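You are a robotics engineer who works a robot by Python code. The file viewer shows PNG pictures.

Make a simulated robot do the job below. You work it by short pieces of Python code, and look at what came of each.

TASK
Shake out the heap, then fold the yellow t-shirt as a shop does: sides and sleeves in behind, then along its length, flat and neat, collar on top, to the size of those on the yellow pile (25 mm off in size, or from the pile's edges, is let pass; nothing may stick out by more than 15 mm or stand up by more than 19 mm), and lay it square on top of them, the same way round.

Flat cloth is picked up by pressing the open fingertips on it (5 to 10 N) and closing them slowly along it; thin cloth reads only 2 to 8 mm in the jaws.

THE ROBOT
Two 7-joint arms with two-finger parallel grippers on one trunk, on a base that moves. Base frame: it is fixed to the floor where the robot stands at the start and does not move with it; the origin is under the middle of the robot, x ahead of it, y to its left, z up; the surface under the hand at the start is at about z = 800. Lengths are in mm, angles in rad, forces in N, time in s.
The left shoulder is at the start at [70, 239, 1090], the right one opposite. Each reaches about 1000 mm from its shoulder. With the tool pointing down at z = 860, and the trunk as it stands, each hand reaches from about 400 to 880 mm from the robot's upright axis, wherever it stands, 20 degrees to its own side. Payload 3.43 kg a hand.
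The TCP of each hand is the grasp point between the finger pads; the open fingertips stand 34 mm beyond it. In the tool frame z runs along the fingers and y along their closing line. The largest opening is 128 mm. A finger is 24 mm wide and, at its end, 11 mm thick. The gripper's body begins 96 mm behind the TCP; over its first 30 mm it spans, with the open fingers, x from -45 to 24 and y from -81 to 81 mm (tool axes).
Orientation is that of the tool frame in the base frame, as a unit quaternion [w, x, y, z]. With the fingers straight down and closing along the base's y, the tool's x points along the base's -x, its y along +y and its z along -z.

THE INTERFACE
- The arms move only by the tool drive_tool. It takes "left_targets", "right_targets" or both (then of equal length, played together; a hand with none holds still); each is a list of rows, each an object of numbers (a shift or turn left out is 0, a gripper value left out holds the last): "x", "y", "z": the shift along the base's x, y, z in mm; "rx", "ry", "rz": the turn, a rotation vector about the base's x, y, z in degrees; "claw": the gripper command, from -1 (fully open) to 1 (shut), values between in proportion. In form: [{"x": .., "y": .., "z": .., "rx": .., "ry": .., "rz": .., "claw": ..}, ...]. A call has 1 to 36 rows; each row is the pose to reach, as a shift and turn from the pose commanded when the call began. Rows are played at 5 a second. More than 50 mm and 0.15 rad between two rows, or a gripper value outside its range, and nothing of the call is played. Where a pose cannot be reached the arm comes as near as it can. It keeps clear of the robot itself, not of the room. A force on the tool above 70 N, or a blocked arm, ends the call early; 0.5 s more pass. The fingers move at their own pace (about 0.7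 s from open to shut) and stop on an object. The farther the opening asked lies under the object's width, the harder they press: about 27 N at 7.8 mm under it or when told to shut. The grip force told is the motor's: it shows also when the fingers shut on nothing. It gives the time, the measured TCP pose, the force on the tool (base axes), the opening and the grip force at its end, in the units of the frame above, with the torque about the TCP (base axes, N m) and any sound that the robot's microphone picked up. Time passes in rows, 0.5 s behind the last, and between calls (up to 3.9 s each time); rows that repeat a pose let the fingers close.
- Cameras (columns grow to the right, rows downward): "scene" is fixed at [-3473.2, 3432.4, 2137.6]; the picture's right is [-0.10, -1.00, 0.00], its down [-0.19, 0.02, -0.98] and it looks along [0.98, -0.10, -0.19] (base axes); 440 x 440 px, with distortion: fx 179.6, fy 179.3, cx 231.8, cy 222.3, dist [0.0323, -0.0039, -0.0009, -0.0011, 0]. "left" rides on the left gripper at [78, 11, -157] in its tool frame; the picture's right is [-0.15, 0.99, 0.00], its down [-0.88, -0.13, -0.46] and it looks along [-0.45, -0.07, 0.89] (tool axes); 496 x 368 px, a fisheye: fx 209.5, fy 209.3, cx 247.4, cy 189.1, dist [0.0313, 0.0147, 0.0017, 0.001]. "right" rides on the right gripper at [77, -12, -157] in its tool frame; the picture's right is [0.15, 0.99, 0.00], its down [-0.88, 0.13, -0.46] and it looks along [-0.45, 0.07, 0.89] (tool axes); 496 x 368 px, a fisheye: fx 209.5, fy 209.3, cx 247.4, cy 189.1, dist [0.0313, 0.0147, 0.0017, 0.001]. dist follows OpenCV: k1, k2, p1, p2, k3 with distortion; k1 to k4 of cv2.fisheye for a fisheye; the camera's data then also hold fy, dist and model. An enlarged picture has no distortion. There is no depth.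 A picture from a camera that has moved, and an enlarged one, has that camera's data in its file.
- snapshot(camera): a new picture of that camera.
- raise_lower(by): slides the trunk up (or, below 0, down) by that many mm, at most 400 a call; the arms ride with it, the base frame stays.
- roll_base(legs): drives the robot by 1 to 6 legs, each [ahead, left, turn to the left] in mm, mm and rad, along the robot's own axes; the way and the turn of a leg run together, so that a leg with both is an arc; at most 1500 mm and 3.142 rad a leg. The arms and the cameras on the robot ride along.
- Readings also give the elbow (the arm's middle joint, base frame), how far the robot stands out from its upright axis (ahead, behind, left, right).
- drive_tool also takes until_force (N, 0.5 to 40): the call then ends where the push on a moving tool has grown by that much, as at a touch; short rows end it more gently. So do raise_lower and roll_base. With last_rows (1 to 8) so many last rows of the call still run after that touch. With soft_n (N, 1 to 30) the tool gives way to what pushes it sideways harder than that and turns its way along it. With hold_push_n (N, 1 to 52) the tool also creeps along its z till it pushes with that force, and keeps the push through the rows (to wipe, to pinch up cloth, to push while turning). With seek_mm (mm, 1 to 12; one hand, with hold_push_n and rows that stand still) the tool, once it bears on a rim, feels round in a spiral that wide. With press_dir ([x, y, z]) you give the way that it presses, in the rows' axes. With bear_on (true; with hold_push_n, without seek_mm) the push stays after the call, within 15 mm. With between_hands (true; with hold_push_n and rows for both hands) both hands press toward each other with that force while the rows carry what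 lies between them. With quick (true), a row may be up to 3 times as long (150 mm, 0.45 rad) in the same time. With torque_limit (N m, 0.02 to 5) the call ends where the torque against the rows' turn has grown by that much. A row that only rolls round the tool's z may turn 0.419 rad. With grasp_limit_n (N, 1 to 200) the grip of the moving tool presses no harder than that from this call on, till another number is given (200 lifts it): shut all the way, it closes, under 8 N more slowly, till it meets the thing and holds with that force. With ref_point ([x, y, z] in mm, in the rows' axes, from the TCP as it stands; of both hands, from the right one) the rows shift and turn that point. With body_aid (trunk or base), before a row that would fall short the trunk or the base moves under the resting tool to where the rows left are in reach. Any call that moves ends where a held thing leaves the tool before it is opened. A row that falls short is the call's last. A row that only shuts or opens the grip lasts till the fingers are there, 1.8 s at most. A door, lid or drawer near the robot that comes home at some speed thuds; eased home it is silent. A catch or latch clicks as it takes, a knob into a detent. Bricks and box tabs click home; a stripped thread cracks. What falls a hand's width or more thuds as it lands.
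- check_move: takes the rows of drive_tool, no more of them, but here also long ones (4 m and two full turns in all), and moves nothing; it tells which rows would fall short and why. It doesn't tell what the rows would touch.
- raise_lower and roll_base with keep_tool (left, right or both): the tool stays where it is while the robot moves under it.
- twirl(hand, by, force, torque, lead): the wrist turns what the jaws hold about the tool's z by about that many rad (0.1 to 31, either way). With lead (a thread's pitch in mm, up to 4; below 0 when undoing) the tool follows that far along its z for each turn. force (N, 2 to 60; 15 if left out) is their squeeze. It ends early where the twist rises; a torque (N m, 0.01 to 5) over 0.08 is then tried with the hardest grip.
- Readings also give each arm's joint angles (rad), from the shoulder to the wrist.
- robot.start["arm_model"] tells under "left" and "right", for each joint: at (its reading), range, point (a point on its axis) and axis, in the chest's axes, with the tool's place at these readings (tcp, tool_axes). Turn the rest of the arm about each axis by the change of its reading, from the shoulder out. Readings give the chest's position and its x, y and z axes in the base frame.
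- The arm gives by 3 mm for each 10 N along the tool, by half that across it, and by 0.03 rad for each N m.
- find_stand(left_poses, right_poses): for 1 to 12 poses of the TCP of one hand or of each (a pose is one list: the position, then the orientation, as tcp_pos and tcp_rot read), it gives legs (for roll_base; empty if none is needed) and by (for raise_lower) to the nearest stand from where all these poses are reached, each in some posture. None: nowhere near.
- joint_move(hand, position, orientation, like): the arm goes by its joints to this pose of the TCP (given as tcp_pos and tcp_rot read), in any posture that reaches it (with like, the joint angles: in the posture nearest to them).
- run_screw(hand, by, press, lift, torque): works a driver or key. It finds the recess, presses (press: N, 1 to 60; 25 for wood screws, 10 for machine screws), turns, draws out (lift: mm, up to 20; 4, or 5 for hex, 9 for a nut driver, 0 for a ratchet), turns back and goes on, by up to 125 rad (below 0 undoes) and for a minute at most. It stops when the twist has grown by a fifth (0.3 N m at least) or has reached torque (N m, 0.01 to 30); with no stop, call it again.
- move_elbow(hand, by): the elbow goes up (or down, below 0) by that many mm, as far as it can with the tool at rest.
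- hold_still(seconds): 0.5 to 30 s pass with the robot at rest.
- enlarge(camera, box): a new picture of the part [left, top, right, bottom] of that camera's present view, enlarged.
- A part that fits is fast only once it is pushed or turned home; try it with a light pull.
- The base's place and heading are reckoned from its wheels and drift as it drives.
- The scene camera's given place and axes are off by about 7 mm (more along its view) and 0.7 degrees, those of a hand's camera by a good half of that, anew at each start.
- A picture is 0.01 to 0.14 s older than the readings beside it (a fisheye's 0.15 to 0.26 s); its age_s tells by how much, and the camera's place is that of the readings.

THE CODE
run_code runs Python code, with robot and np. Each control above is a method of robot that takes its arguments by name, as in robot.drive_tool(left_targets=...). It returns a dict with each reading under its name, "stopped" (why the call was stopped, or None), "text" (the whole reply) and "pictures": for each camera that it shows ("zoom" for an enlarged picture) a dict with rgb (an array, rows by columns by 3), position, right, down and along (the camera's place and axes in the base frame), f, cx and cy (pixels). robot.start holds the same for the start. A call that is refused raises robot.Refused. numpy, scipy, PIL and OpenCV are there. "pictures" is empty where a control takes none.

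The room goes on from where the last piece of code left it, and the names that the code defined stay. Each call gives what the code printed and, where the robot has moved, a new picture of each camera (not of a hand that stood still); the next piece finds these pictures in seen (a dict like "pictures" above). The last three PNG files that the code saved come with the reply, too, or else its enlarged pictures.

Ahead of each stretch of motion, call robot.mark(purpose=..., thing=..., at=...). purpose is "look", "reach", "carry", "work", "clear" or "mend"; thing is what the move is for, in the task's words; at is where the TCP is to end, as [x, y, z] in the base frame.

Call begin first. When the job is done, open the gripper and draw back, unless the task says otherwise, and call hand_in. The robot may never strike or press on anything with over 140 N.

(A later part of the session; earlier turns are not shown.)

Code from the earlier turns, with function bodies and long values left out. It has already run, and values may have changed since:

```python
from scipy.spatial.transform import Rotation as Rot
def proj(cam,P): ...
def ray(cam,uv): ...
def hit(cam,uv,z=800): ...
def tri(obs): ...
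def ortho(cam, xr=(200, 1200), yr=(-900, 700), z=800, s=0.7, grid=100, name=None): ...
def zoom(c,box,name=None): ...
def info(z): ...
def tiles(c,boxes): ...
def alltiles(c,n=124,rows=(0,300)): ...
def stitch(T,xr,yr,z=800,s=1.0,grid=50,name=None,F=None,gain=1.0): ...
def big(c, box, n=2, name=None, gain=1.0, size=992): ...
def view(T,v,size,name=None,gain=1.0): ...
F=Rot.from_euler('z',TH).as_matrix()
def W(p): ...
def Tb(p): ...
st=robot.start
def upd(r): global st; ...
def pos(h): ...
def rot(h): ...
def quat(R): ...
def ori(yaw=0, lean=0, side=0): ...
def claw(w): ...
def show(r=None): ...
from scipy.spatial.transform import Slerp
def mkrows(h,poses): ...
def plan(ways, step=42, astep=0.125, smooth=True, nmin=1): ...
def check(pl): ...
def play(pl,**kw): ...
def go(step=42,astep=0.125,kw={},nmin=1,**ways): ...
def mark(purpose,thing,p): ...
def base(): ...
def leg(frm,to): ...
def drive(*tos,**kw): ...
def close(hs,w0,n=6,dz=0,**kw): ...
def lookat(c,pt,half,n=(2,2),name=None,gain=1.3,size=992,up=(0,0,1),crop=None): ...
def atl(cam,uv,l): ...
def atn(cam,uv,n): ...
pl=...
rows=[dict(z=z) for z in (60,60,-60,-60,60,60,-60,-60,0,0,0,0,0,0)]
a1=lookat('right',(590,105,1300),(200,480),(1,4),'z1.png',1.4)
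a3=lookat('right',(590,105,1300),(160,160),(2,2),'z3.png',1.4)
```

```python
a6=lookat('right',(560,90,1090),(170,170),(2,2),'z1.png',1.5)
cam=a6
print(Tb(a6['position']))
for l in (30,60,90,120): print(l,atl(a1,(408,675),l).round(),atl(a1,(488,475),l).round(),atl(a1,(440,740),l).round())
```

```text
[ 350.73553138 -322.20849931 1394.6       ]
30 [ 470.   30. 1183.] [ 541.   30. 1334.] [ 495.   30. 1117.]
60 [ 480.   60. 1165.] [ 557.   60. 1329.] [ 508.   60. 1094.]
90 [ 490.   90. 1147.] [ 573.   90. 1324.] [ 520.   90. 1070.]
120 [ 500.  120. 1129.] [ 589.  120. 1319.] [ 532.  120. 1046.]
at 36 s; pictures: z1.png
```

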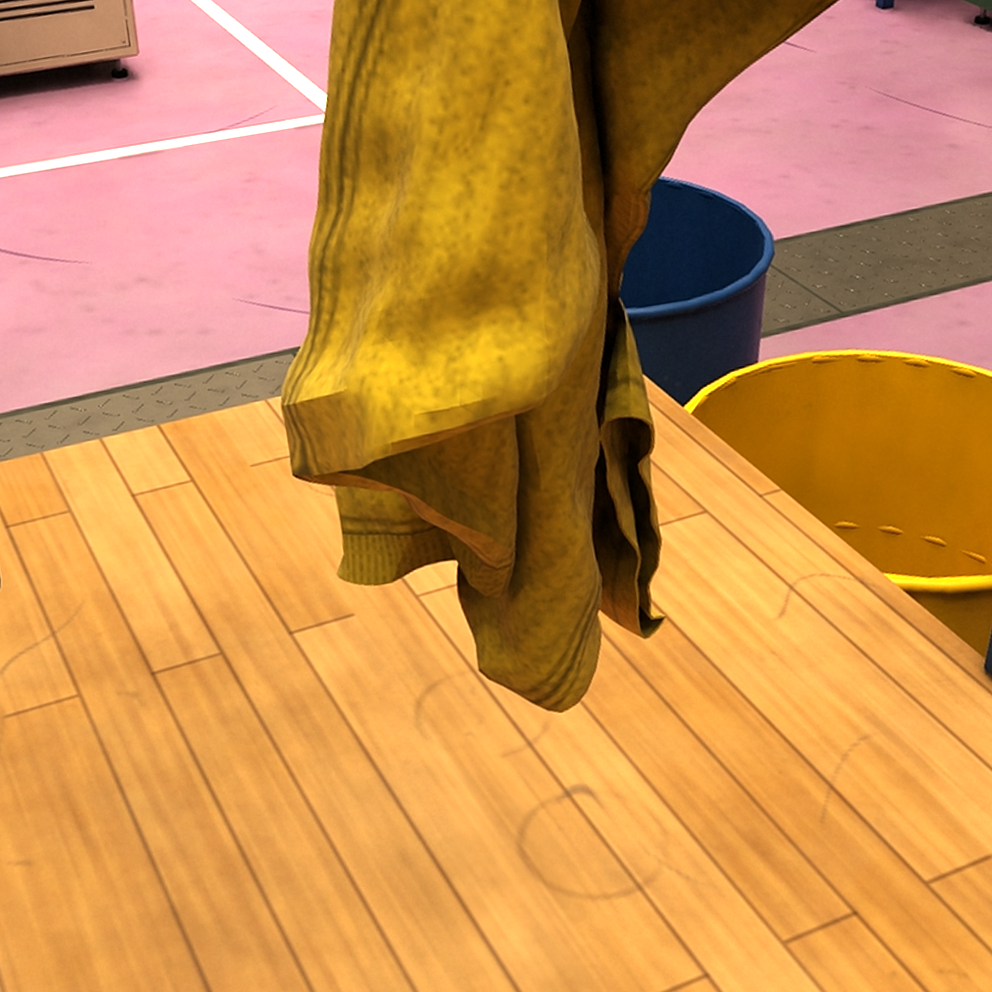

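```python
def hang(): return Tb(pos('left')+rot('left').apply([-10,0,22]))
H0=hang(); print(H0)
mark('reach','shoulder of the yellow t-shirt',(520,20,1130))
pl=plan(dict(left=[((580,120,1740),ori(145,-55),0)],right=[((435,-140,1150),ori(240,-80),70)]),step=30,astep=0.08)
check(pl); play(pl); upd(robot.hold_still(seconds=1.0)); show(); H1=hang(); print(H1)
a7=lookat('right',(540,50,1150),(190,190),(2,2),'z1.png',1.3)
```

```text
[ 591.54334838  117.75794692 1719.58409019]
11 rows: every row is in reach
t 39.6 stopped None base [-71.6, 121.2, -0.293] chest [-66.9, 114.2, 1439.2]
  left T [ 580.5  119.9 1740. ] F [0.4, 0.1, -0.1] w 4.6 g 27.1 q [2.656, 0.368, -2.131, 1.389, -0.848, 0.805, 0.284] elb [ 178.  459. 1794.]
  right T [ 434.3 -140.  1150.3] F [2.3, -1.2, 2.0] w 70.6 g 0.2 q [0.347, 1.178, -0.798, 2.028, -0.524, 0.319, -1.635] elb [  49. -535. 1273.]
[ 590.5381604   112.98832163 1719.16313033]
at 40 s; pictures: scene, right, left, z1.png
```

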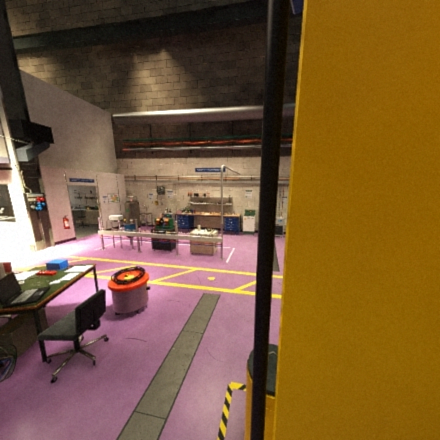

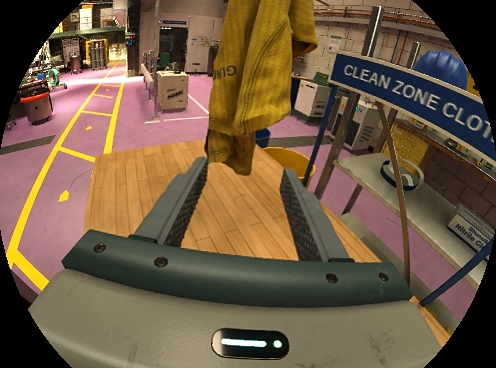

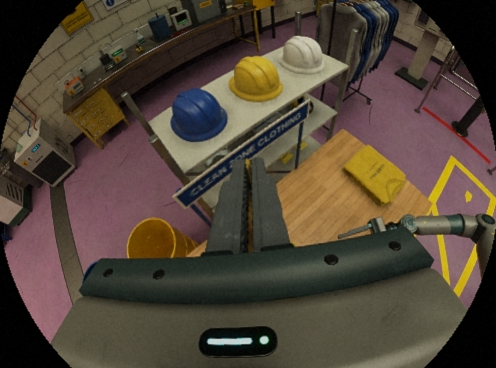

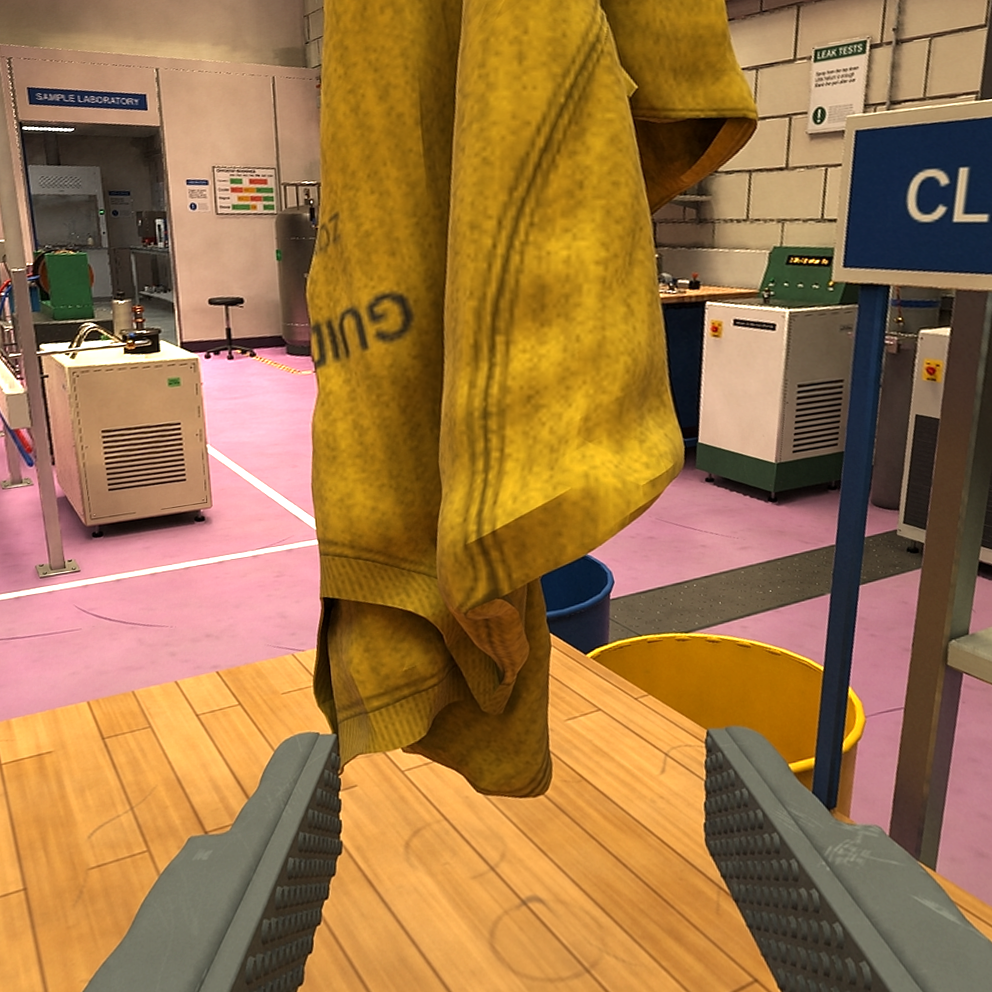

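```python
def moved(cam,ang,H0,H1):
    R=Rot.from_euler('z',ang,degrees=True).as_matrix(); c=dict(cam)
    c['position']=R@(cam['position']-W(H0))+W(H1)
    for k in('right','down','along'): c[k]=R@cam[k]
    return c
for ang in (30,35,40,45,50,55):
    c6=moved(a6,ang,H0,H1);c3=moved(a3,ang,H0,H1)
    o=[]
    for obs in ([(c6,(298,474)),(a7,(493,597))],[(c6,(285,405)),(a7,(484,537))],[(c6,(562,712)),(a7,(540,795))],[(c3,(538,520)),(a7,(636,86))],[(c6,(500,597)),(a7,(498,712))]):
        p,e=tri(obs); o.append((Tb(p).round().tolist(),round(e[0],1)))
    print(ang,o)
print(Tb(a7['position']))
```

```text
30 [([520.0, 22.0, 1126.0], 3.2), ([517.0, 24.0, 1148.0], 3.5), ([602.0, 107.0, 965.0], 0.7), ([608.0, 59.0, 1301.0], 0.2), ([577.0, 108.0, 1020.0], 0.1)]
35 [([524.0, 27.0, 1121.0], 1.0), ([522.0, 29.0, 1144.0], 1.3), ([602.0, 108.0, 965.0], 0.4), ([613.0, 64.0, 1301.0], 0.9), ([577.0, 108.0, 1019.0], 0.4)]
40 [([528.0, 32.0, 1116.0], 1.0), ([525.0, 33.0, 1140.0], 0.7), ([603.0, 109.0, 964.0], 0.1), ([616.0, 68.0, 1301.0], 1.4), ([577.0, 109.0, 1019.0], 0.8)]
45 [([531.0, 36.0, 1112.0], 3.0), ([528.0, 37.0, 1137.0], 2.7), ([603.0, 110.0, 964.0], 0.3), ([620.0, 72.0, 1301.0], 1.9), ([577.0, 108.0, 1019.0], 1.2)]
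50 [([534.0, 38.0, 1109.0], 4.8), ([530.0, 39.0, 1134.0], 4.5), ([603.0, 111.0, 964.0], 0.6), ([623.0, 76.0, 1301.0], 2.3), ([577.0, 108.0, 1018.0], 1.5)]
55 [([536.0, 41.0, 1106.0], 6.7), ([532.0, 41.0, 1131.0], 6.4), ([604.0, 111.0, 964.0], 1.0), ([626.0, 79.0, 1301.0], 2.6), ([578.0, 108.0, 1018.0], 1.9)]
[ 353.6885889  -255.70639821 1254.3       ]
at 40 s; pictures: none, as the robot has not moved
```

```python
pl=plan(dict(right=[((440,-50,1152),ori(225,-80),70),((465,-8,1150),ori(220,-80),70)]),step=35)
check(pl); play(pl); show()
a8=lookat('right',(520,35,1130),(110,110),(2,2),'z1.png',1.3)
```

```text
5 rows: every row is in reach
t 41.8 stopped None base [-71.6, 121.2, -0.293] chest [-66.3, 114.8, 1439.0]
  left T [ 580.5  120.5 1740. ] F [0.0, 0.3, -0.3] w 4.6 g 26.9 q [2.656, 0.367, -2.131, 1.389, -0.848, 0.805, 0.284] elb [ 178.  458. 1794.]
  right T [ 465.6   -7.9 1149.9] F [1.8, -1.9, 1.5] w 70.6 g 0.1 q [0.74, 0.918, -1.356, 2.238, -0.452, -0.583, -1.717] elb [ 163. -470. 1233.]
at 42 s; pictures: scene, right, z1.png
```

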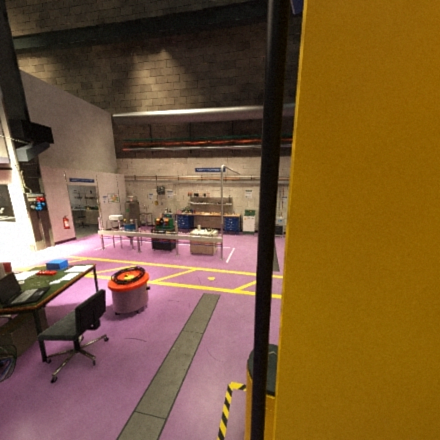

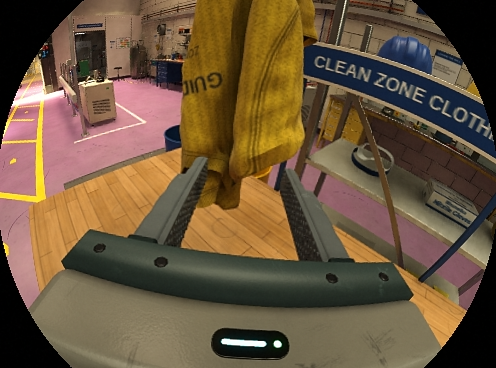

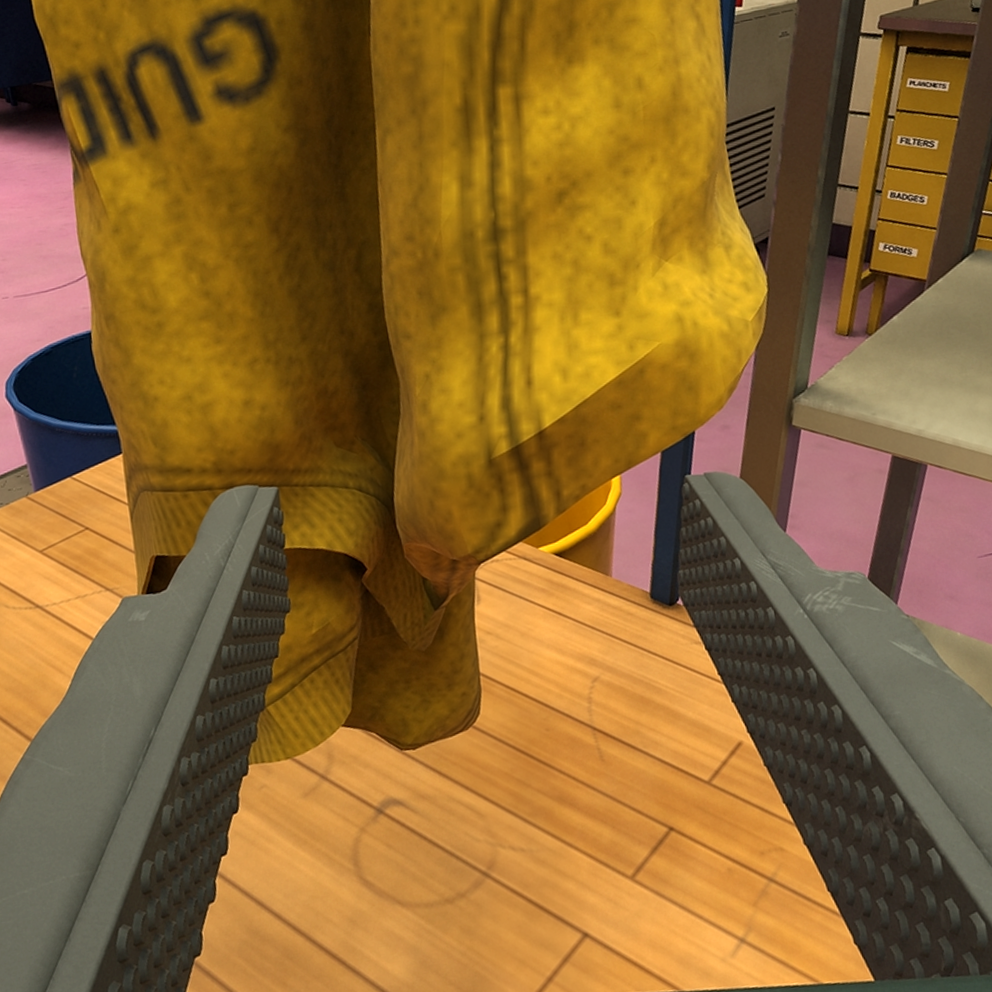

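```python
for obs in ([(a7,(493,597)),(a8,(540,525))],[(a7,(484,537)),(a8,(515,447))],[(a7,(408,312)),(a8,(275,50))],[(a7,(682,465)),(a8,(766,300))]):
    p,e=tri(obs); print(Tb(p).round(1),e)
```

```text
[ 525.8   27.5 1120.6] [1.4575808177020326, 1.4575808177024046]
[ 524.6   33.2 1140.9] [0.055185003290747776, 0.05518500329071743]
[ 531.3  104.4 1215.4] [0.11839611043426407, 0.11839611043452189]
[ 594.7    8.2 1161.8] [2.392316737836008, 2.3923167378362997]
at 42 s; pictures: none, as the robot has not moved
```

```python
mark('reach','shoulder of the yellow t-shirt',(523,37,1141))
pl=plan(dict(right=[((523,37,1141),ori(220,-80),60)]),step=25)
last=pl['right'][-1]
pl['right']+=[(last[0],last[1],claw(w)) for w in (45,30,15,0,0,0)]
play(pl); show()
a9=lookat('right',(535,45,1140),(90,90),(1,1),'z1.png',1.3)
```

```text
t 50.2 stopped None base [-71.6, 121.2, -0.293] chest [-65.9, 115.0, 1439.0]
  left T [ 580.6  120.9 1740. ] F [0.3, 0.3, -0.5] w 4.6 g 27.2 q [2.658, 0.367, -2.131, 1.391, -0.848, 0.805, 0.286] elb [ 178.  458. 1794.]
  right T [ 523.3   37.3 1141. ] F [1.7, -1.8, 1.4] w 5.1 g 4.8 q [0.826, 0.764, -1.381, 2.068, -0.389, -0.567, -1.747] elb [ 213. -423. 1219.]
at 50 s; pictures: scene, right, z1.png
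```

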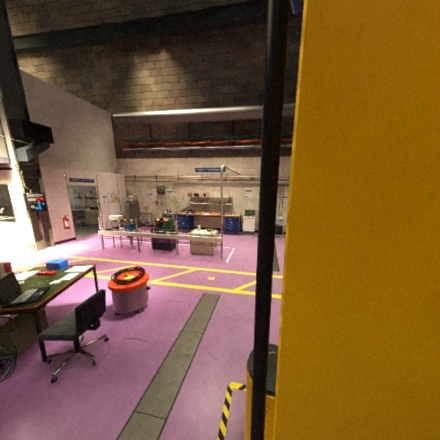

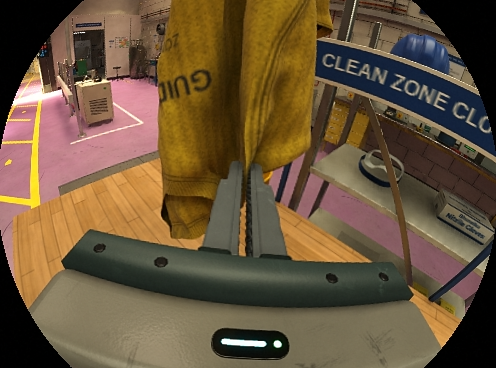

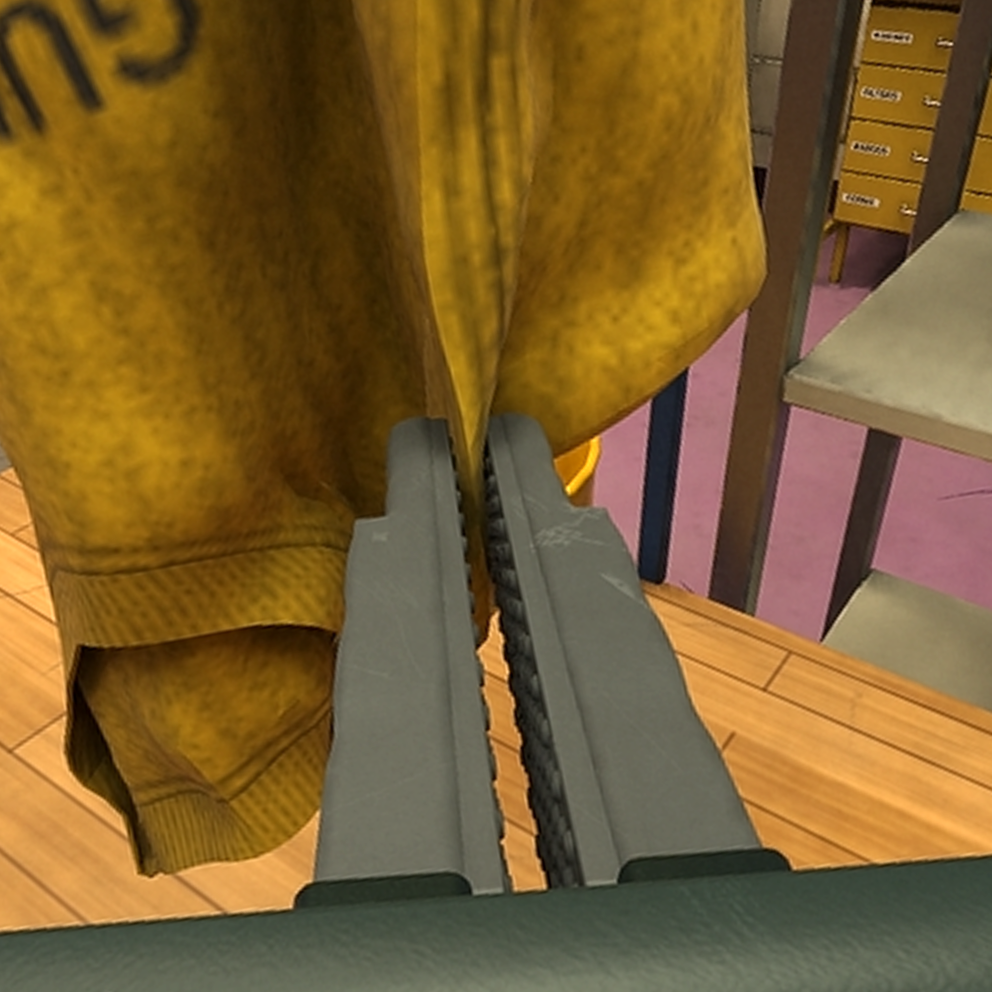

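```python
mark('work','spread and shake out the yellow t-shirt',(520,-180,1560))
RL=ori(270,0,45)
pl=plan(dict(left=[((550,330,1670),Slerp([0,1],Rot.concatenate([rot('left'),RL]))(0.55),0),((520,395,1560),RL,0)],right=[((500,-120,1340),Slerp([0,1],Rot.concatenate([rot('right'),RL]))(0.55),0),((520,-180,1560),RL,0)]),step=35)
r=check(pl)
if 'every row' in r['text']:
    play(pl); show()
    a1=lookat('right',(540,100,1250),(350,350),(2,2),'z1.png',1.3,up=(-1,0,0))
    a2=lookat('left',(540,100,1250),(350,350),(2,2),'z2.png',1.6,up=(-1,0,0))
```

```text
18 rows: right hand would fall short: row 14, 15, 16, 17, 18 (row 14: joint 3, 7 at its end (1 is at the shoulder); short by 18.0 mm and 0.052 rad; another posture of the arm reaches the last pose; with body_aid the robot looks for a place from which the rows are in reach)
at 50 s; pictures: scene
```

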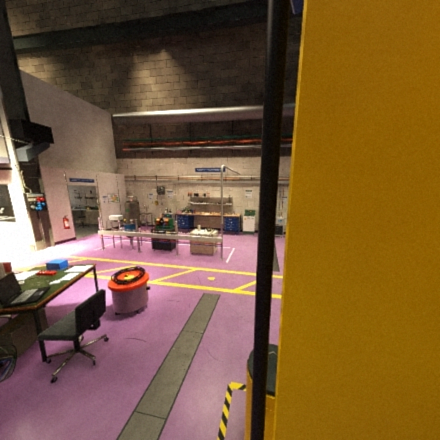

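```python
AM=robot.start['arm_model']
def fk(h,q,chest=None,bs=None):
    m=AM[h]; P=np.array(m['point'],float);A=np.array(m['axis'],float); R=np.eye(3);t=np.zeros(3);pts=[];axs=[]
    for i in range(7):
        a=R@A[i];p=R@P[i]+t; pts.append(p);axs.append(a)
        Ri=Rot.from_rotvec(a/np.linalg.norm(a)*(q[i]-m['at'][i])).as_matrix(); R=Ri@R; t=Ri@(t-p)+p
    return R@np.array(m['tcp'])+t, R@np.array(m['tool_axes']).T, np.array(pts),np.array(axs)
def chestT(b=None,z=None):
    if b is None and z is None: return Tb(st['chest position']),F.T@np.array(st['chest axes']).T
    b=base() if b is None else b; z=st['chest position'][2] if z is None else z
    return np.array([b[0]+5*np.cos(b[2]),b[1]+5*np.sin(b[2]),z]),Rot.from_euler('z',b[2]).as_matrix()
from scipy.optimize import least_squares
def ik(h,p,R,q0,ch=None,wmid=0.02):
    c,C=ch or chestT(); pc=C.T@(np.array(p)-c); Rc=C.T@F.T@R.as_matrix(); rg=np.array(AM[h]['range'])
    q0=np.clip(q0,rg[:,0]+1e-3,rg[:,1]-1e-3); mid=rg.mean(1);hw=(rg[:,1]-rg[:,0])/2
    def f(q):
        t,Rm,_,_=fk(h,q); return np.concatenate([(t-pc)/10,Rot.from_matrix(Rm@Rc.T).as_rotvec()*20,(q-q0)*0.1,wmid*((q-mid)/hw)**5*5])
    s=least_squares(f,q0,bounds=(rg[:,0],rg[:,1]),xtol=1e-4,ftol=1e-4); return s.x,np.linalg.norm(s.fun[:3])*10,np.linalg.norm(s.fun[3:6])/20
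def trace(h,poses,q=None,ch=None,every=3):
    q=np.array(st[h+'_joint angles'] if q is None else q)
    for i,(p,R,*_) in enumerate(poses):
        q,e,a=ik(h,p,R,q,ch)
        if i%every==0 or i==len(poses)-1: print(h,i,np.round(p),q.round(2),round(e,1),round(a,3))
    return q
trace('right',pl['right']);trace('left',pl['left'],every=6)
for mid,end in ((ori(250,-35),ori(270,0,45)),(ori(250,-35),ori(270,-20,35)),(ori(240,-20),ori(270,0,30))):
    p2=plan(dict(right=[((500,-120,1340),mid,0),((520,-180,1560),end,0)]),step=35); check(p2); trace('right',p2['right'],every=5)
```

```text
right 0 [ 522.   29. 1152.] [ 0.89  0.79 -1.42  2.09 -0.32 -0.58 -1.78] 0.0 0.0
right 3 [ 515.  -22. 1215.] [ 1.27  0.93 -1.65  2.25  0.06 -0.68 -2.05] 0.0 0.0
right 6 [ 507.  -72. 1279.] [ 1.68  1.02 -1.86  2.32  0.47 -0.72 -2.36] 0.0 0.0
right 9 [ 500. -121. 1344.] [ 2.09  1.05 -2.06  2.33  0.89 -0.77 -2.73] 0.0 0.0
right 12 [ 508. -145. 1431.] [ 2.62  0.83 -2.47  2.23  1.27 -0.67 -3.  ] 0.0 0.0
right 15 [ 516. -168. 1517.] [ 2.82  0.65 -2.57  2.2   1.29 -0.75 -3.  ] 14.3 0.164
right 17 [ 520. -180. 1560.] [ 2.87  0.59 -2.57  2.19  1.26 -0.83 -3.  ] 22.6 0.26
left 0 [ 579.  132. 1736.] [ 2.59  0.42 -2.01  1.42 -1.01  0.86  0.43] 0.0 0.0
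left 6 [ 559.  266. 1691.] [ 2.39  0.74 -1.66  1.72 -1.54  1.17  1.34] 0.0 0.0
left 12 [ 538.  357. 1625.] [ 2.29  0.9  -1.57  1.89 -1.68  1.39  2.06] 0.0 0.0
left 17 [ 520.  395. 1560.] [ 2.24  0.97 -1.6   1.98 -1.68  1.48  2.59] 0.0 0.0
17 rows: right hand would fall short: row 6, 7, 8, 9, 10, 11, 12, 13, 14, 15, 16, 17 (row 6: joint 7 at its end (1 is at the shoulder); short by 10.0 mm and 0.035 rad; another posture of the arm reaches the last pose; with body_aid the robot looks for a place from which the rows are in reach)
right 0 [ 522.   27. 1154.] [ 0.93  0.81 -1.45  2.09 -0.27 -0.55 -1.78] 0.0 0.0
right 5 [ 507.  -72. 1279.] [ 2.21  0.82 -2.48  2.1   1.57 -0.17 -3.  ] 2.7 0.036
right 10 [ 506. -139. 1410.] [ 2.61  0.73 -2.53  2.17  1.57 -0.58 -3.  ] 20.7 0.256
right 15 [ 519. -176. 1546.] [ 2.85  0.6  -2.57  2.18  1.29 -0.8  -3.  ] 22.2 0.257
right 16 [ 520. -180. 1560.] [ 2.87  0.59 -2.57  2.19  1.26 -0.83 -3.  ] 22.6 0.26
16 rows: right hand would fall short: row 6, 7, 8, 9, 10, 11, 12, 13, 14, 15, 16 (row 6: joint 7 at its end (1 is at the shoulder); short by 9.0 mm and 0.035 rad; another posture of the arm reaches the last pose; with body_aid the robot looks for a place from which the rows are in reach)
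right 0 [ 522.   27. 1153.] [ 0.93  0.81 -1.45  2.09 -0.27 -0.55 -1.78] 0.0 0.0
right 5 [ 507.  -71. 1278.] [ 2.21  0.82 -2.49  2.1   1.57 -0.16 -3.  ] 2.3 0.03
right 10 [ 507. -141. 1418.] [ 2.14  0.97 -1.83  2.13  1.57 -1.04 -3.  ] 24.3 0.283
right 15 [ 520. -180. 1560.] [ 2.87  0.73 -2.57  2.14  1.43 -0.64 -3.  ] 28.4 0.346
17 rows: right hand would fall short: row 8, 9, 10, 11, 12, 13, 14, 15, 16, 17 (row 8: joint 7 at its end (1 is at the shoulder); short by 4.0 mm and 0.017 rad; another posture of the arm reaches the last pose; with body_aid the robot looks for a place from which the rows are in reach)
right 0 [ 522.   29. 1152.] [ 0.93  0.8  -1.45  2.09 -0.26 -0.58 -1.79] 0.0 0.0
right 5 [ 509.  -57. 1260.] [ 1.9   0.9  -2.03  2.13  1.25 -0.59 -2.66] 0.0 0.0
right 10 [ 504. -132. 1382.] [ 1.59  0.79 -1.11  1.96  1.57 -1.72 -3.  ] 15.7 0.148
right 15 [ 519. -176. 1544.] [ 2.84  0.54 -2.57  2.15  1.45 -0.82 -3.  ] 36.1 0.431
right 16 [ 520. -180. 1560.] [ 2.86  0.54 -2.57  2.16  1.41 -0.84 -3.  ] 38.1 0.452
at 50 s; pictures: scene
```

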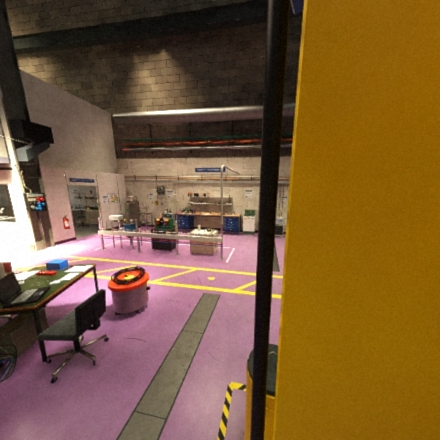

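```python
RR=ori(270,-15,40)
S1=Slerp([0,1],Rot.concatenate([rot('left'),RL]))
pl=plan(dict(left=[((570,200,1720),S1(0.25),0),((550,330,1660),S1(0.6),0),((520,395,1560),RL,0)],right=[((500,-90,1220),ori(252,-78),0),((510,-150,1380),ori(262,-50,15),0),((520,-180,1560),RR,0)]),step=35)
r=check(pl); trace('right',pl['right'])
print([round(np.linalg.norm(a[0]-b[0])) for a,b in zip(pl['left'],pl['right'])])
if 'every row' in r['text']:
    play(pl); show()
    a1=lookat('right',(540,100,1250),(350,350),(2,2),'z1.png',1.3,up=(-1,0,0))
    a2=lookat('left',(540,100,1250),(350,350),(2,2),'z2.png',1.6,up=(-1,0,0))
```

```text
18 rows: every row is in reach
right 0 [ 521.   23. 1150.] [ 0.86  0.82 -1.39  2.06 -0.36 -0.46 -1.73] 0.0 0.0
right 3 [ 506.  -60. 1201.] [ 1.09  1.05 -1.47  1.94 -0.3   0.22 -1.66] 0.0 0.0
right 6 [ 503. -110. 1273.] [ 1.48  1.15 -1.69  1.93 -0.59  0.46 -1.26] 0.0 0.0
right 9 [ 508. -141. 1356.] [ 1.83  1.16 -1.76  1.95 -0.99  0.69 -0.75] 0.0 0.0
right 12 [ 513. -160. 1438.] [ 2.02  1.1  -1.69  1.95 -1.25  0.97 -0.51] 0.0 0.0
right 15 [ 518. -173. 1519.] [ 2.17  1.01 -1.62  1.93 -1.43  1.23 -0.45] 0.0 0.0
right 17 [ 520. -180. 1560.] [ 2.23  0.95 -1.6   1.9  -1.51  1.34 -0.47] 0.0 0.0
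[601, 590, 583, 580, 582, 568, 557, 551, 549, 551, 556, 549, 545, 546, 550, 557, 568, 575]
t 55.4 stopped None base [-71.6, 121.2, -0.293] chest [-66.4, 115.7, 1438.5]
  left T [ 519.9  395.7 1559.6] F [-0.2, -0.8, 0.3] w 4.4 g 27.1 q [2.58, 0.922, -2.051, 1.986, -1.574, 1.243, 2.609] elb [ 137.  654. 1669.]
  right T [ 518.9 -180.  1559.5] F [1.5, -0.7, 0.0] w 5.1 g 5.9 q [2.594, 0.895, -2.1, 1.913, -1.351, 1.077, -0.504] elb [ 130. -465. 1678.]
at 57 s; pictures: scene, right, left, z1.png, z2.png
```

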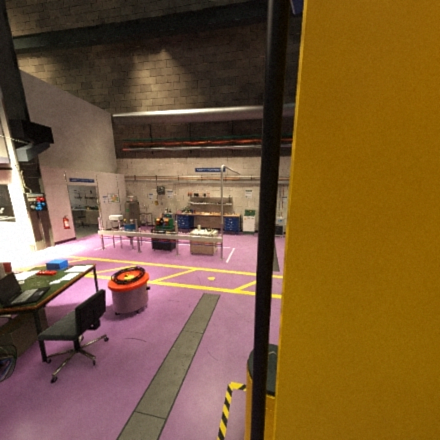

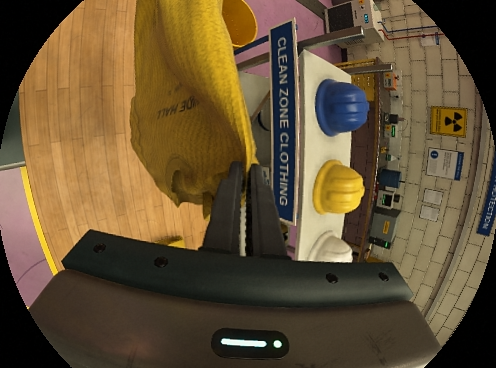

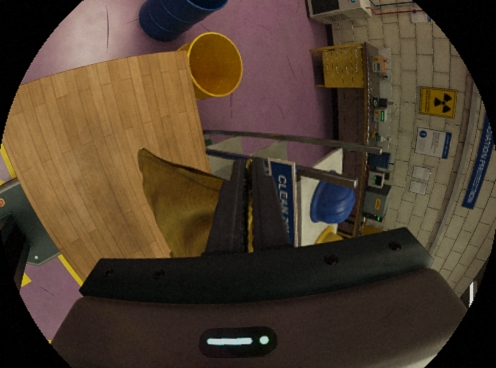

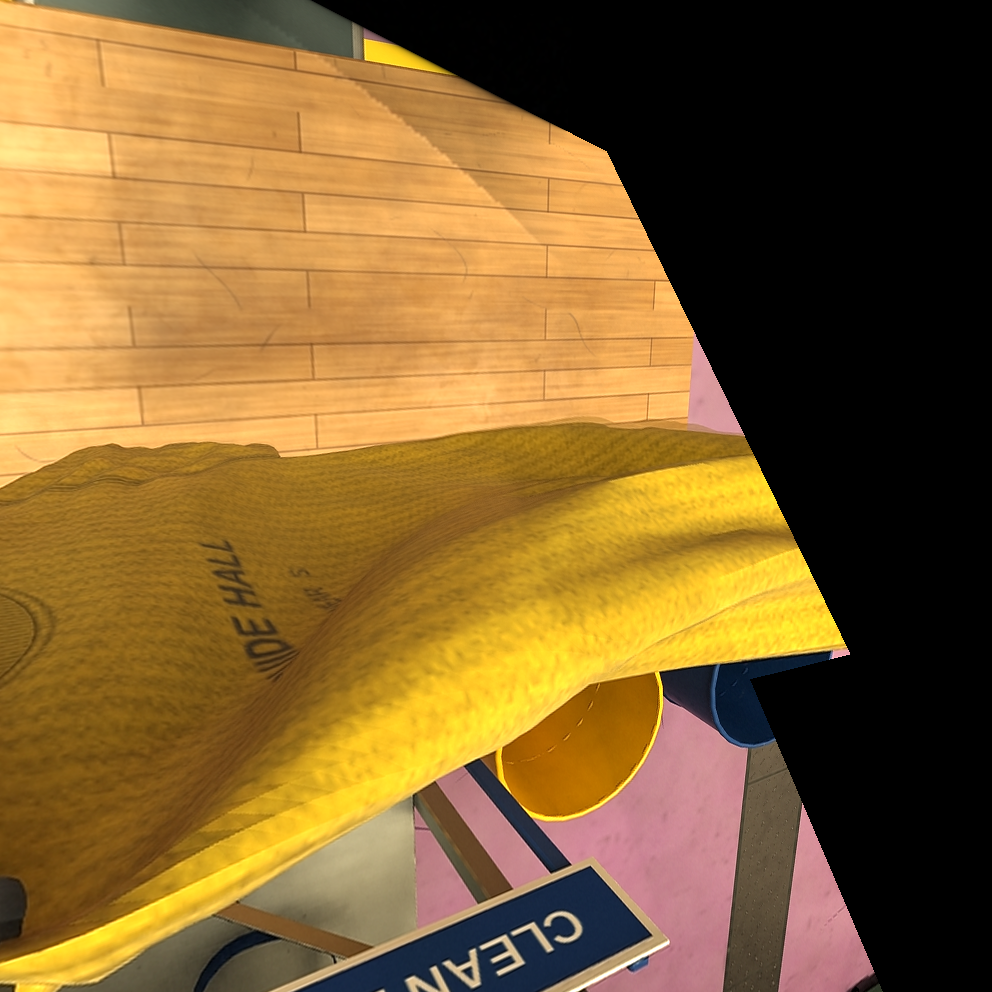

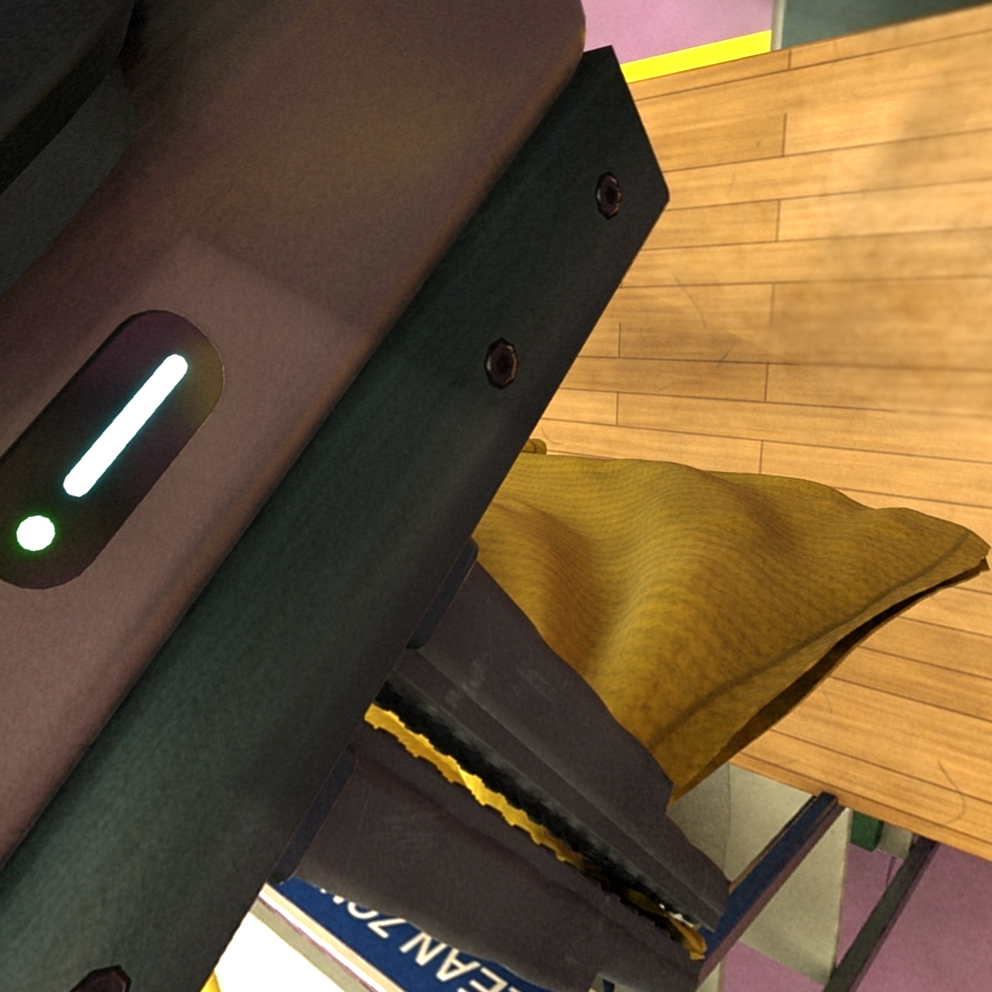

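```python
def forces(): return {h:Tb(st[h+'_contact_force']).round(1).tolist() for h in('left','right')}
print(forces())
go(left=[((520,406,1560),RL,0)],right=[((520,-192,1560),RR,0)],step=6); show(); print(forces())
a1=big('right',[110,0,330,220],2,'z1.png',1.3)
```

```text
{'left': [0.0, -0.8, 0.3], 'right': [1.6, -0.3, 0.0]}
t 58.9 stopped None base [-71.6, 121.2, -0.293] chest [-66.3, 115.9, 1438.5]
  left T [ 519.8  404.9 1560.1] F [-0.3, -1.1, -0.4] w 4.4 g 27.1 q [2.58, 0.935, -2.051, 1.981, -1.576, 1.251, 2.594] elb [ 134.  658. 1666.]
  right T [ 520.3 -191.3 1560. ] F [1.1, -0.2, -0.2] w 5.1 g 5.4 q [2.592, 0.916, -2.098, 1.902, -1.347, 1.087, -0.536] elb [ 127. -471. 1672.]
{'left': [0.0, -1.1, -0.4], 'right': [1.1, 0.1, -0.2]}
at 60 s; pictures: scene, right, left, z1.png
```

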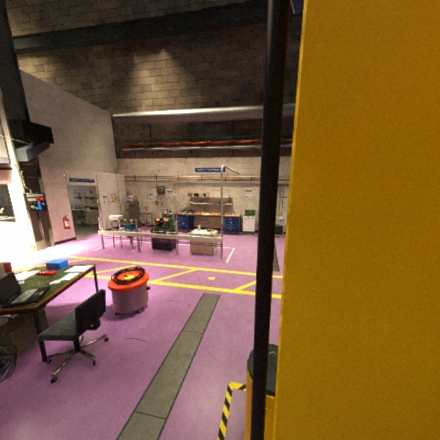

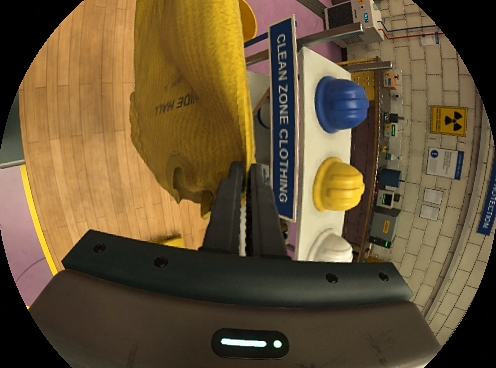

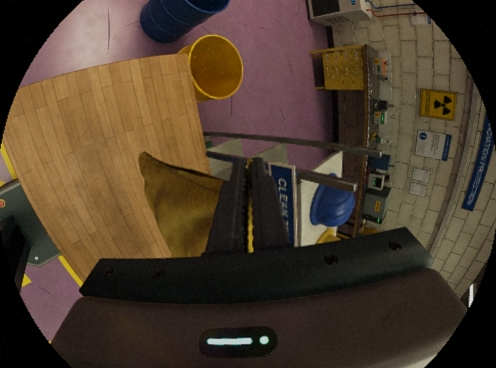

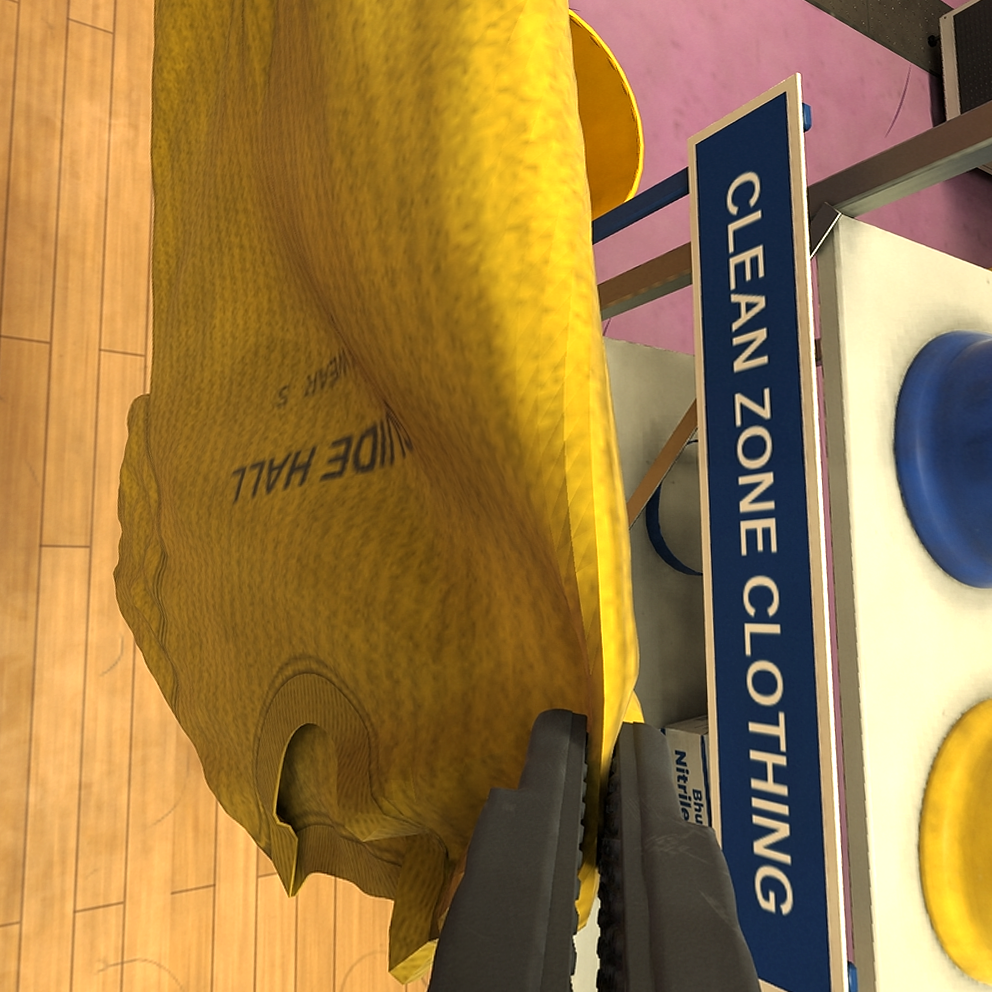

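```python
print('sign',[np.round(Tb(x[0])).tolist()+[round(x[1][0])] for x in (tri([(a7,(848,115)),(a1,(798,75))]),tri([(a7,(836,280)),(a1,(689,140))]))])
print('sleeve tip',atn(a1,(135,400),530).round(),atn(a1,(115,580),530).round())
mark('work','shake out the yellow t-shirt',(520,-200,1560))
def both(rows,dl=0):
    return dict(left_targets=[dict(zip('xyz',map(float,W((a,dl,b))))) for a,b in rows],right_targets=[dict(zip('xyz',map(float,W((a,-dl,b))))) for a,b in rows])
rows=[(0,0),(0,50),(0,50),(0,-40),(0,-40),(0,50),(0,50),(0,-40),(0,-40),(0,0),(0,0),(0,0)]
upd(robot.drive_tool(**both(rows,6),quick=True)); show(); print(forces())
a1=big('right',[110,0,330,220],2,'z1.png',1.3)
```

```text
sign [[928.0, 226.0, 1318.0, 1], [931.0, 227.0, 1208.0, 2]]
sleeve tip [ 530.   -8. 1039.] [ 530. -137.  984.]
t 62.6 stopped None base [-71.5, 121.2, -0.293] chest [-65.3, 115.6, 1439.0]
  left T [ 520.8  410.6 1559.8] F [-0.1, -1.4, -0.3] w 4.4 g 27.3 q [2.592, 0.944, -2.068, 1.979, -1.573, 1.244, 2.581] elb [ 130.  661. 1665.]
  right T [ 520.8 -197.3 1560.2] F [1.3, -0.4, -0.1] w 5.1 g 5.0 q [2.583, 0.934, -2.086, 1.902, -1.353, 1.096, -0.553] elb [ 126. -476. 1666.]
{'left': [0.3, -1.4, -0.3], 'right': [1.4, -0.0, -0.1]}
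at 63 s; pictures: scene, right, left, z1.png
```

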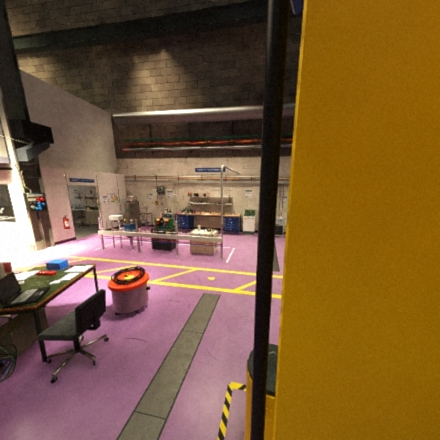

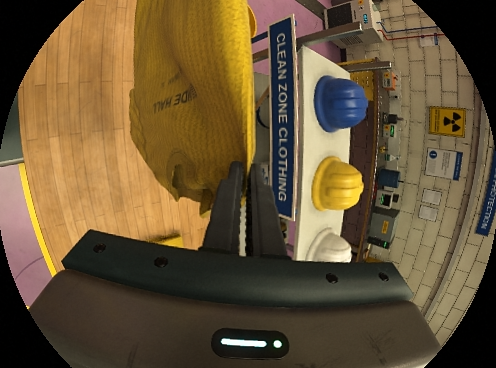

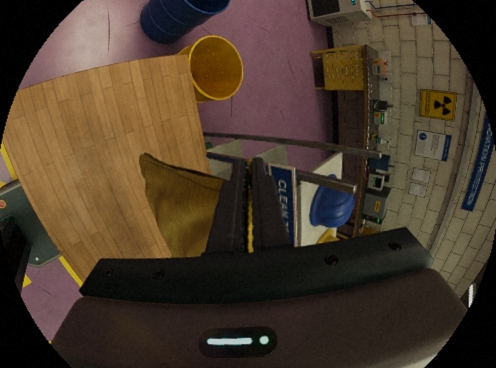

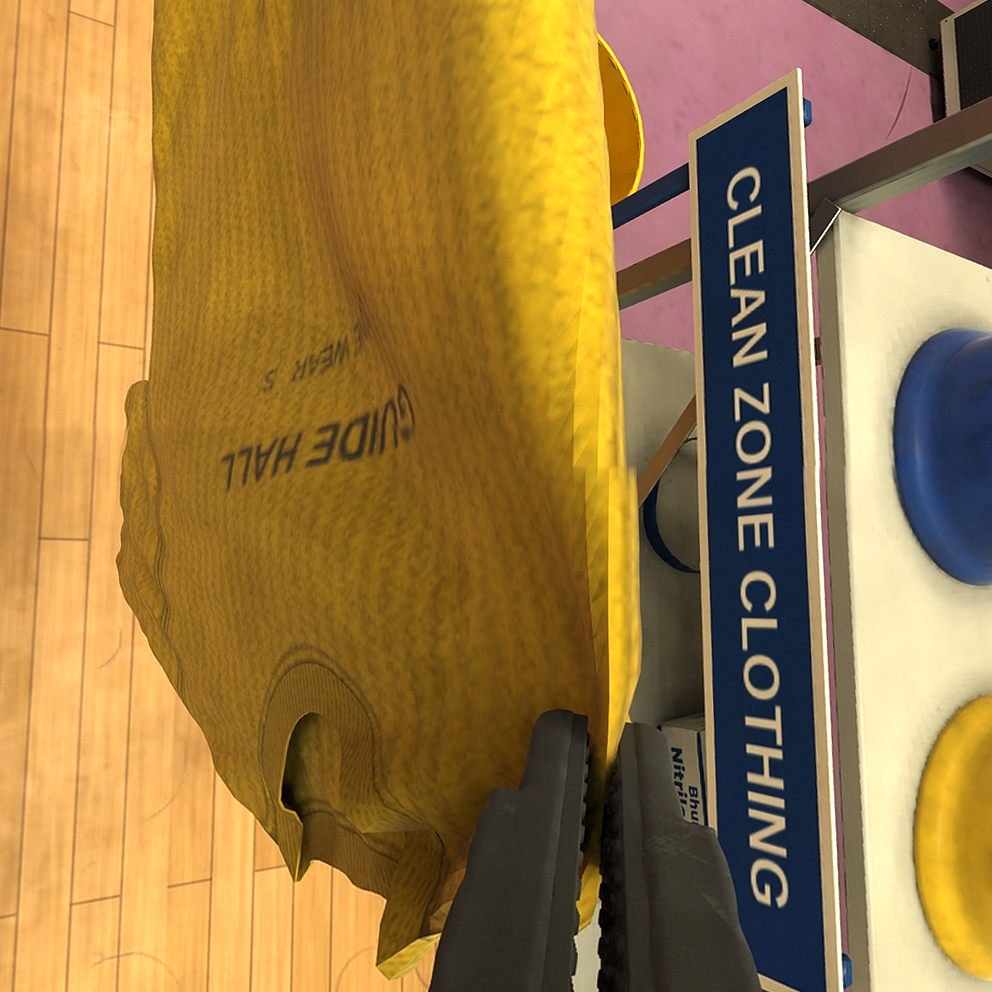

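```python
mark('work','lay the yellow t-shirt flat, front down',(195,-200,852))
out=[(700,1520),(800,1475),(835,1445)]
back=[(800,1395),(700,1310),(300,980),(215,872),(195,852)]
def two(path,lL=414,lR=-200): return dict(left=[((n,lL,z),RL,0) for n,z in path],right=[((n,lR,z),RR,0) for n,z in path])
r=check(plan(two(out+back),step=40))
if 'every row' in r['text']:
    play(plan(two(out),step=25)); show()
    a1=big('right',[110,0,330,220],2,'z1.png',1.3)
```

```text
32 rows: left hand would fall short: row 24, 25, 26, 27, 28, 29 (row 24: joint 5 at its end (1 is at the shoulder); short by 9.0 mm and 0.0 rad; another posture of the arm reaches the last pose; with body_aid the robot looks for a place from which the rows are in reach)
at 63 s; pictures: scene
```

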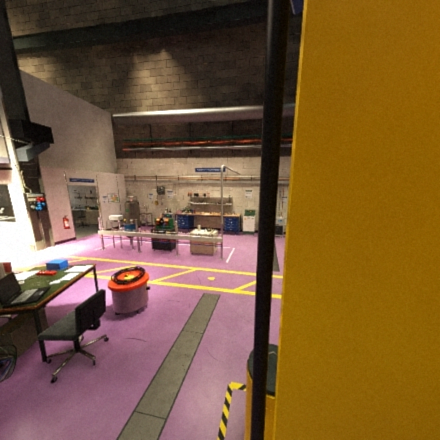

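```python
def two2(path,lL=414,lR=-200): return dict(left=[((n,lL,z),ori(270,ll,t),0) for n,z,t,ll in path],right=[((n,lR,z),ori(270,-15,t),0) for n,z,t,ll in path])
out=[(700,1520,45,0),(800,1475,45,0),(835,1445,45,0)]
for t1,t2,ll in((30,35,0),(25,35,0),(35,40,10)):
    back=[(800,1395,45,0),(700,1310,45,0),(300,980,t1,ll),(215,872,t2,ll),(195,852,t2,ll)]
    p=plan(two2(out+back),step=40); r=check(p)
trace('left',p['left']);
```

```text
32 rows: left hand would fall short: row 28, 29, 30, 31, 32 (row 28: joint 5 at its end (1 is at the shoulder); short by 24.0 mm and 0.017 rad; another posture of the arm reaches the last pose; with body_aid the robot looks for a place from which the rows are in reach)
32 rows: left hand would fall short: row 29, 30, 31, 32 (row 29: joint 5 at its end (1 is at the shoulder); short by 34.0 mm and 0.052 rad; another posture of the arm reaches the last pose; with body_aid the robot looks for a place from which the rows are in reach)
32 rows: every row is in reach
left 0 [ 540.  411. 1556.] [ 2.45  0.95 -1.94  1.92 -1.62  1.29  2.56] 0.0 0.0
left 3 [ 655.  413. 1530.] [ 2.17  0.83 -1.78  1.61 -1.72  1.24  2.4 ] 0.0 0.0
left 6 [ 765.  414. 1491.] [ 1.97  0.66 -1.7   1.21 -1.75  1.13  2.19] 0.0 0.0
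left 9 [ 816.  414. 1418.] [ 1.82  0.58 -1.66  1.04 -1.8   1.03  2.13] 0.0 0.0
left 12 [ 732.  414. 1337.] [ 1.71  0.8  -1.62  1.53 -2.05  1.06  2.44] 0.0 0.0
left 15 [ 641.  414. 1261.] [ 1.47  0.96 -1.45  1.86 -2.23  1.16  2.6 ] 0.0 0.0
left 18 [ 550.  414. 1187.] [ 1.1   1.07 -1.19  2.12 -2.38  1.22  2.68] 0.0 0.0
left 21 [ 460.  414. 1112.] [ 0.56  1.1  -0.82  2.3  -2.54  1.25  2.68] 0.0 0.0
left 24 [ 369.  414. 1037.] [-0.09  0.93 -0.31  2.39 -2.68  1.25  2.46] 0.0 0.0
left 27 [282. 414. 958.] [-0.5   0.53  0.04  2.37 -2.73  1.15  2.  ] 0.0 0.0
left 30 [209. 414. 866.] [-0.69  0.11  0.27  2.18 -2.59  0.86  1.37] 0.0 0.0
left 31 [195. 414. 852.] [-0.7   0.05  0.31  2.14 -2.53  0.84  1.25] 0.0 0.0
at 64 s; pictures: scene
```

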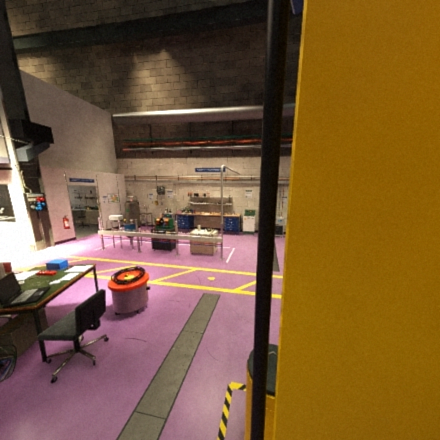

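```python
play(plan(two2(out),step=25)); show(); print(forces())
a1=big('right',[110,0,330,220],2,'z1.png',1.3)
print('sleeve tip',atn(a1,(135,400),850).round(),atn(a1,(115,580),850).round())
```

```text
t 67.9 stopped None base [-71.7, 121.2, -0.293] chest [-63.6, 115.1, 1439.2]
  left T [ 834.3  414.3 1445.5] F [-0.3, -1.4, -0.1] w 4.4 g 26.6 q [1.995, 0.492, -2.018, 0.925, -1.477, 0.888, 2.056] elb [ 335.  505. 1588.]
  right T [ 834.4 -200.1 1444.4] F [1.8, -0.1, 0.0] w 5.1 g 5.6 q [1.967, 0.49, -1.983, 0.894, -1.25, 0.808, -1.094] elb [ 333. -325. 1579.]
{'left': [0.1, -1.4, -0.1], 'right': [1.8, 0.4, 0.0]}
sleeve tip [ 850.  -49. 1076.] [ 850. -147. 1040.]
at 68 s; pictures: scene, right, left, z1.png
```

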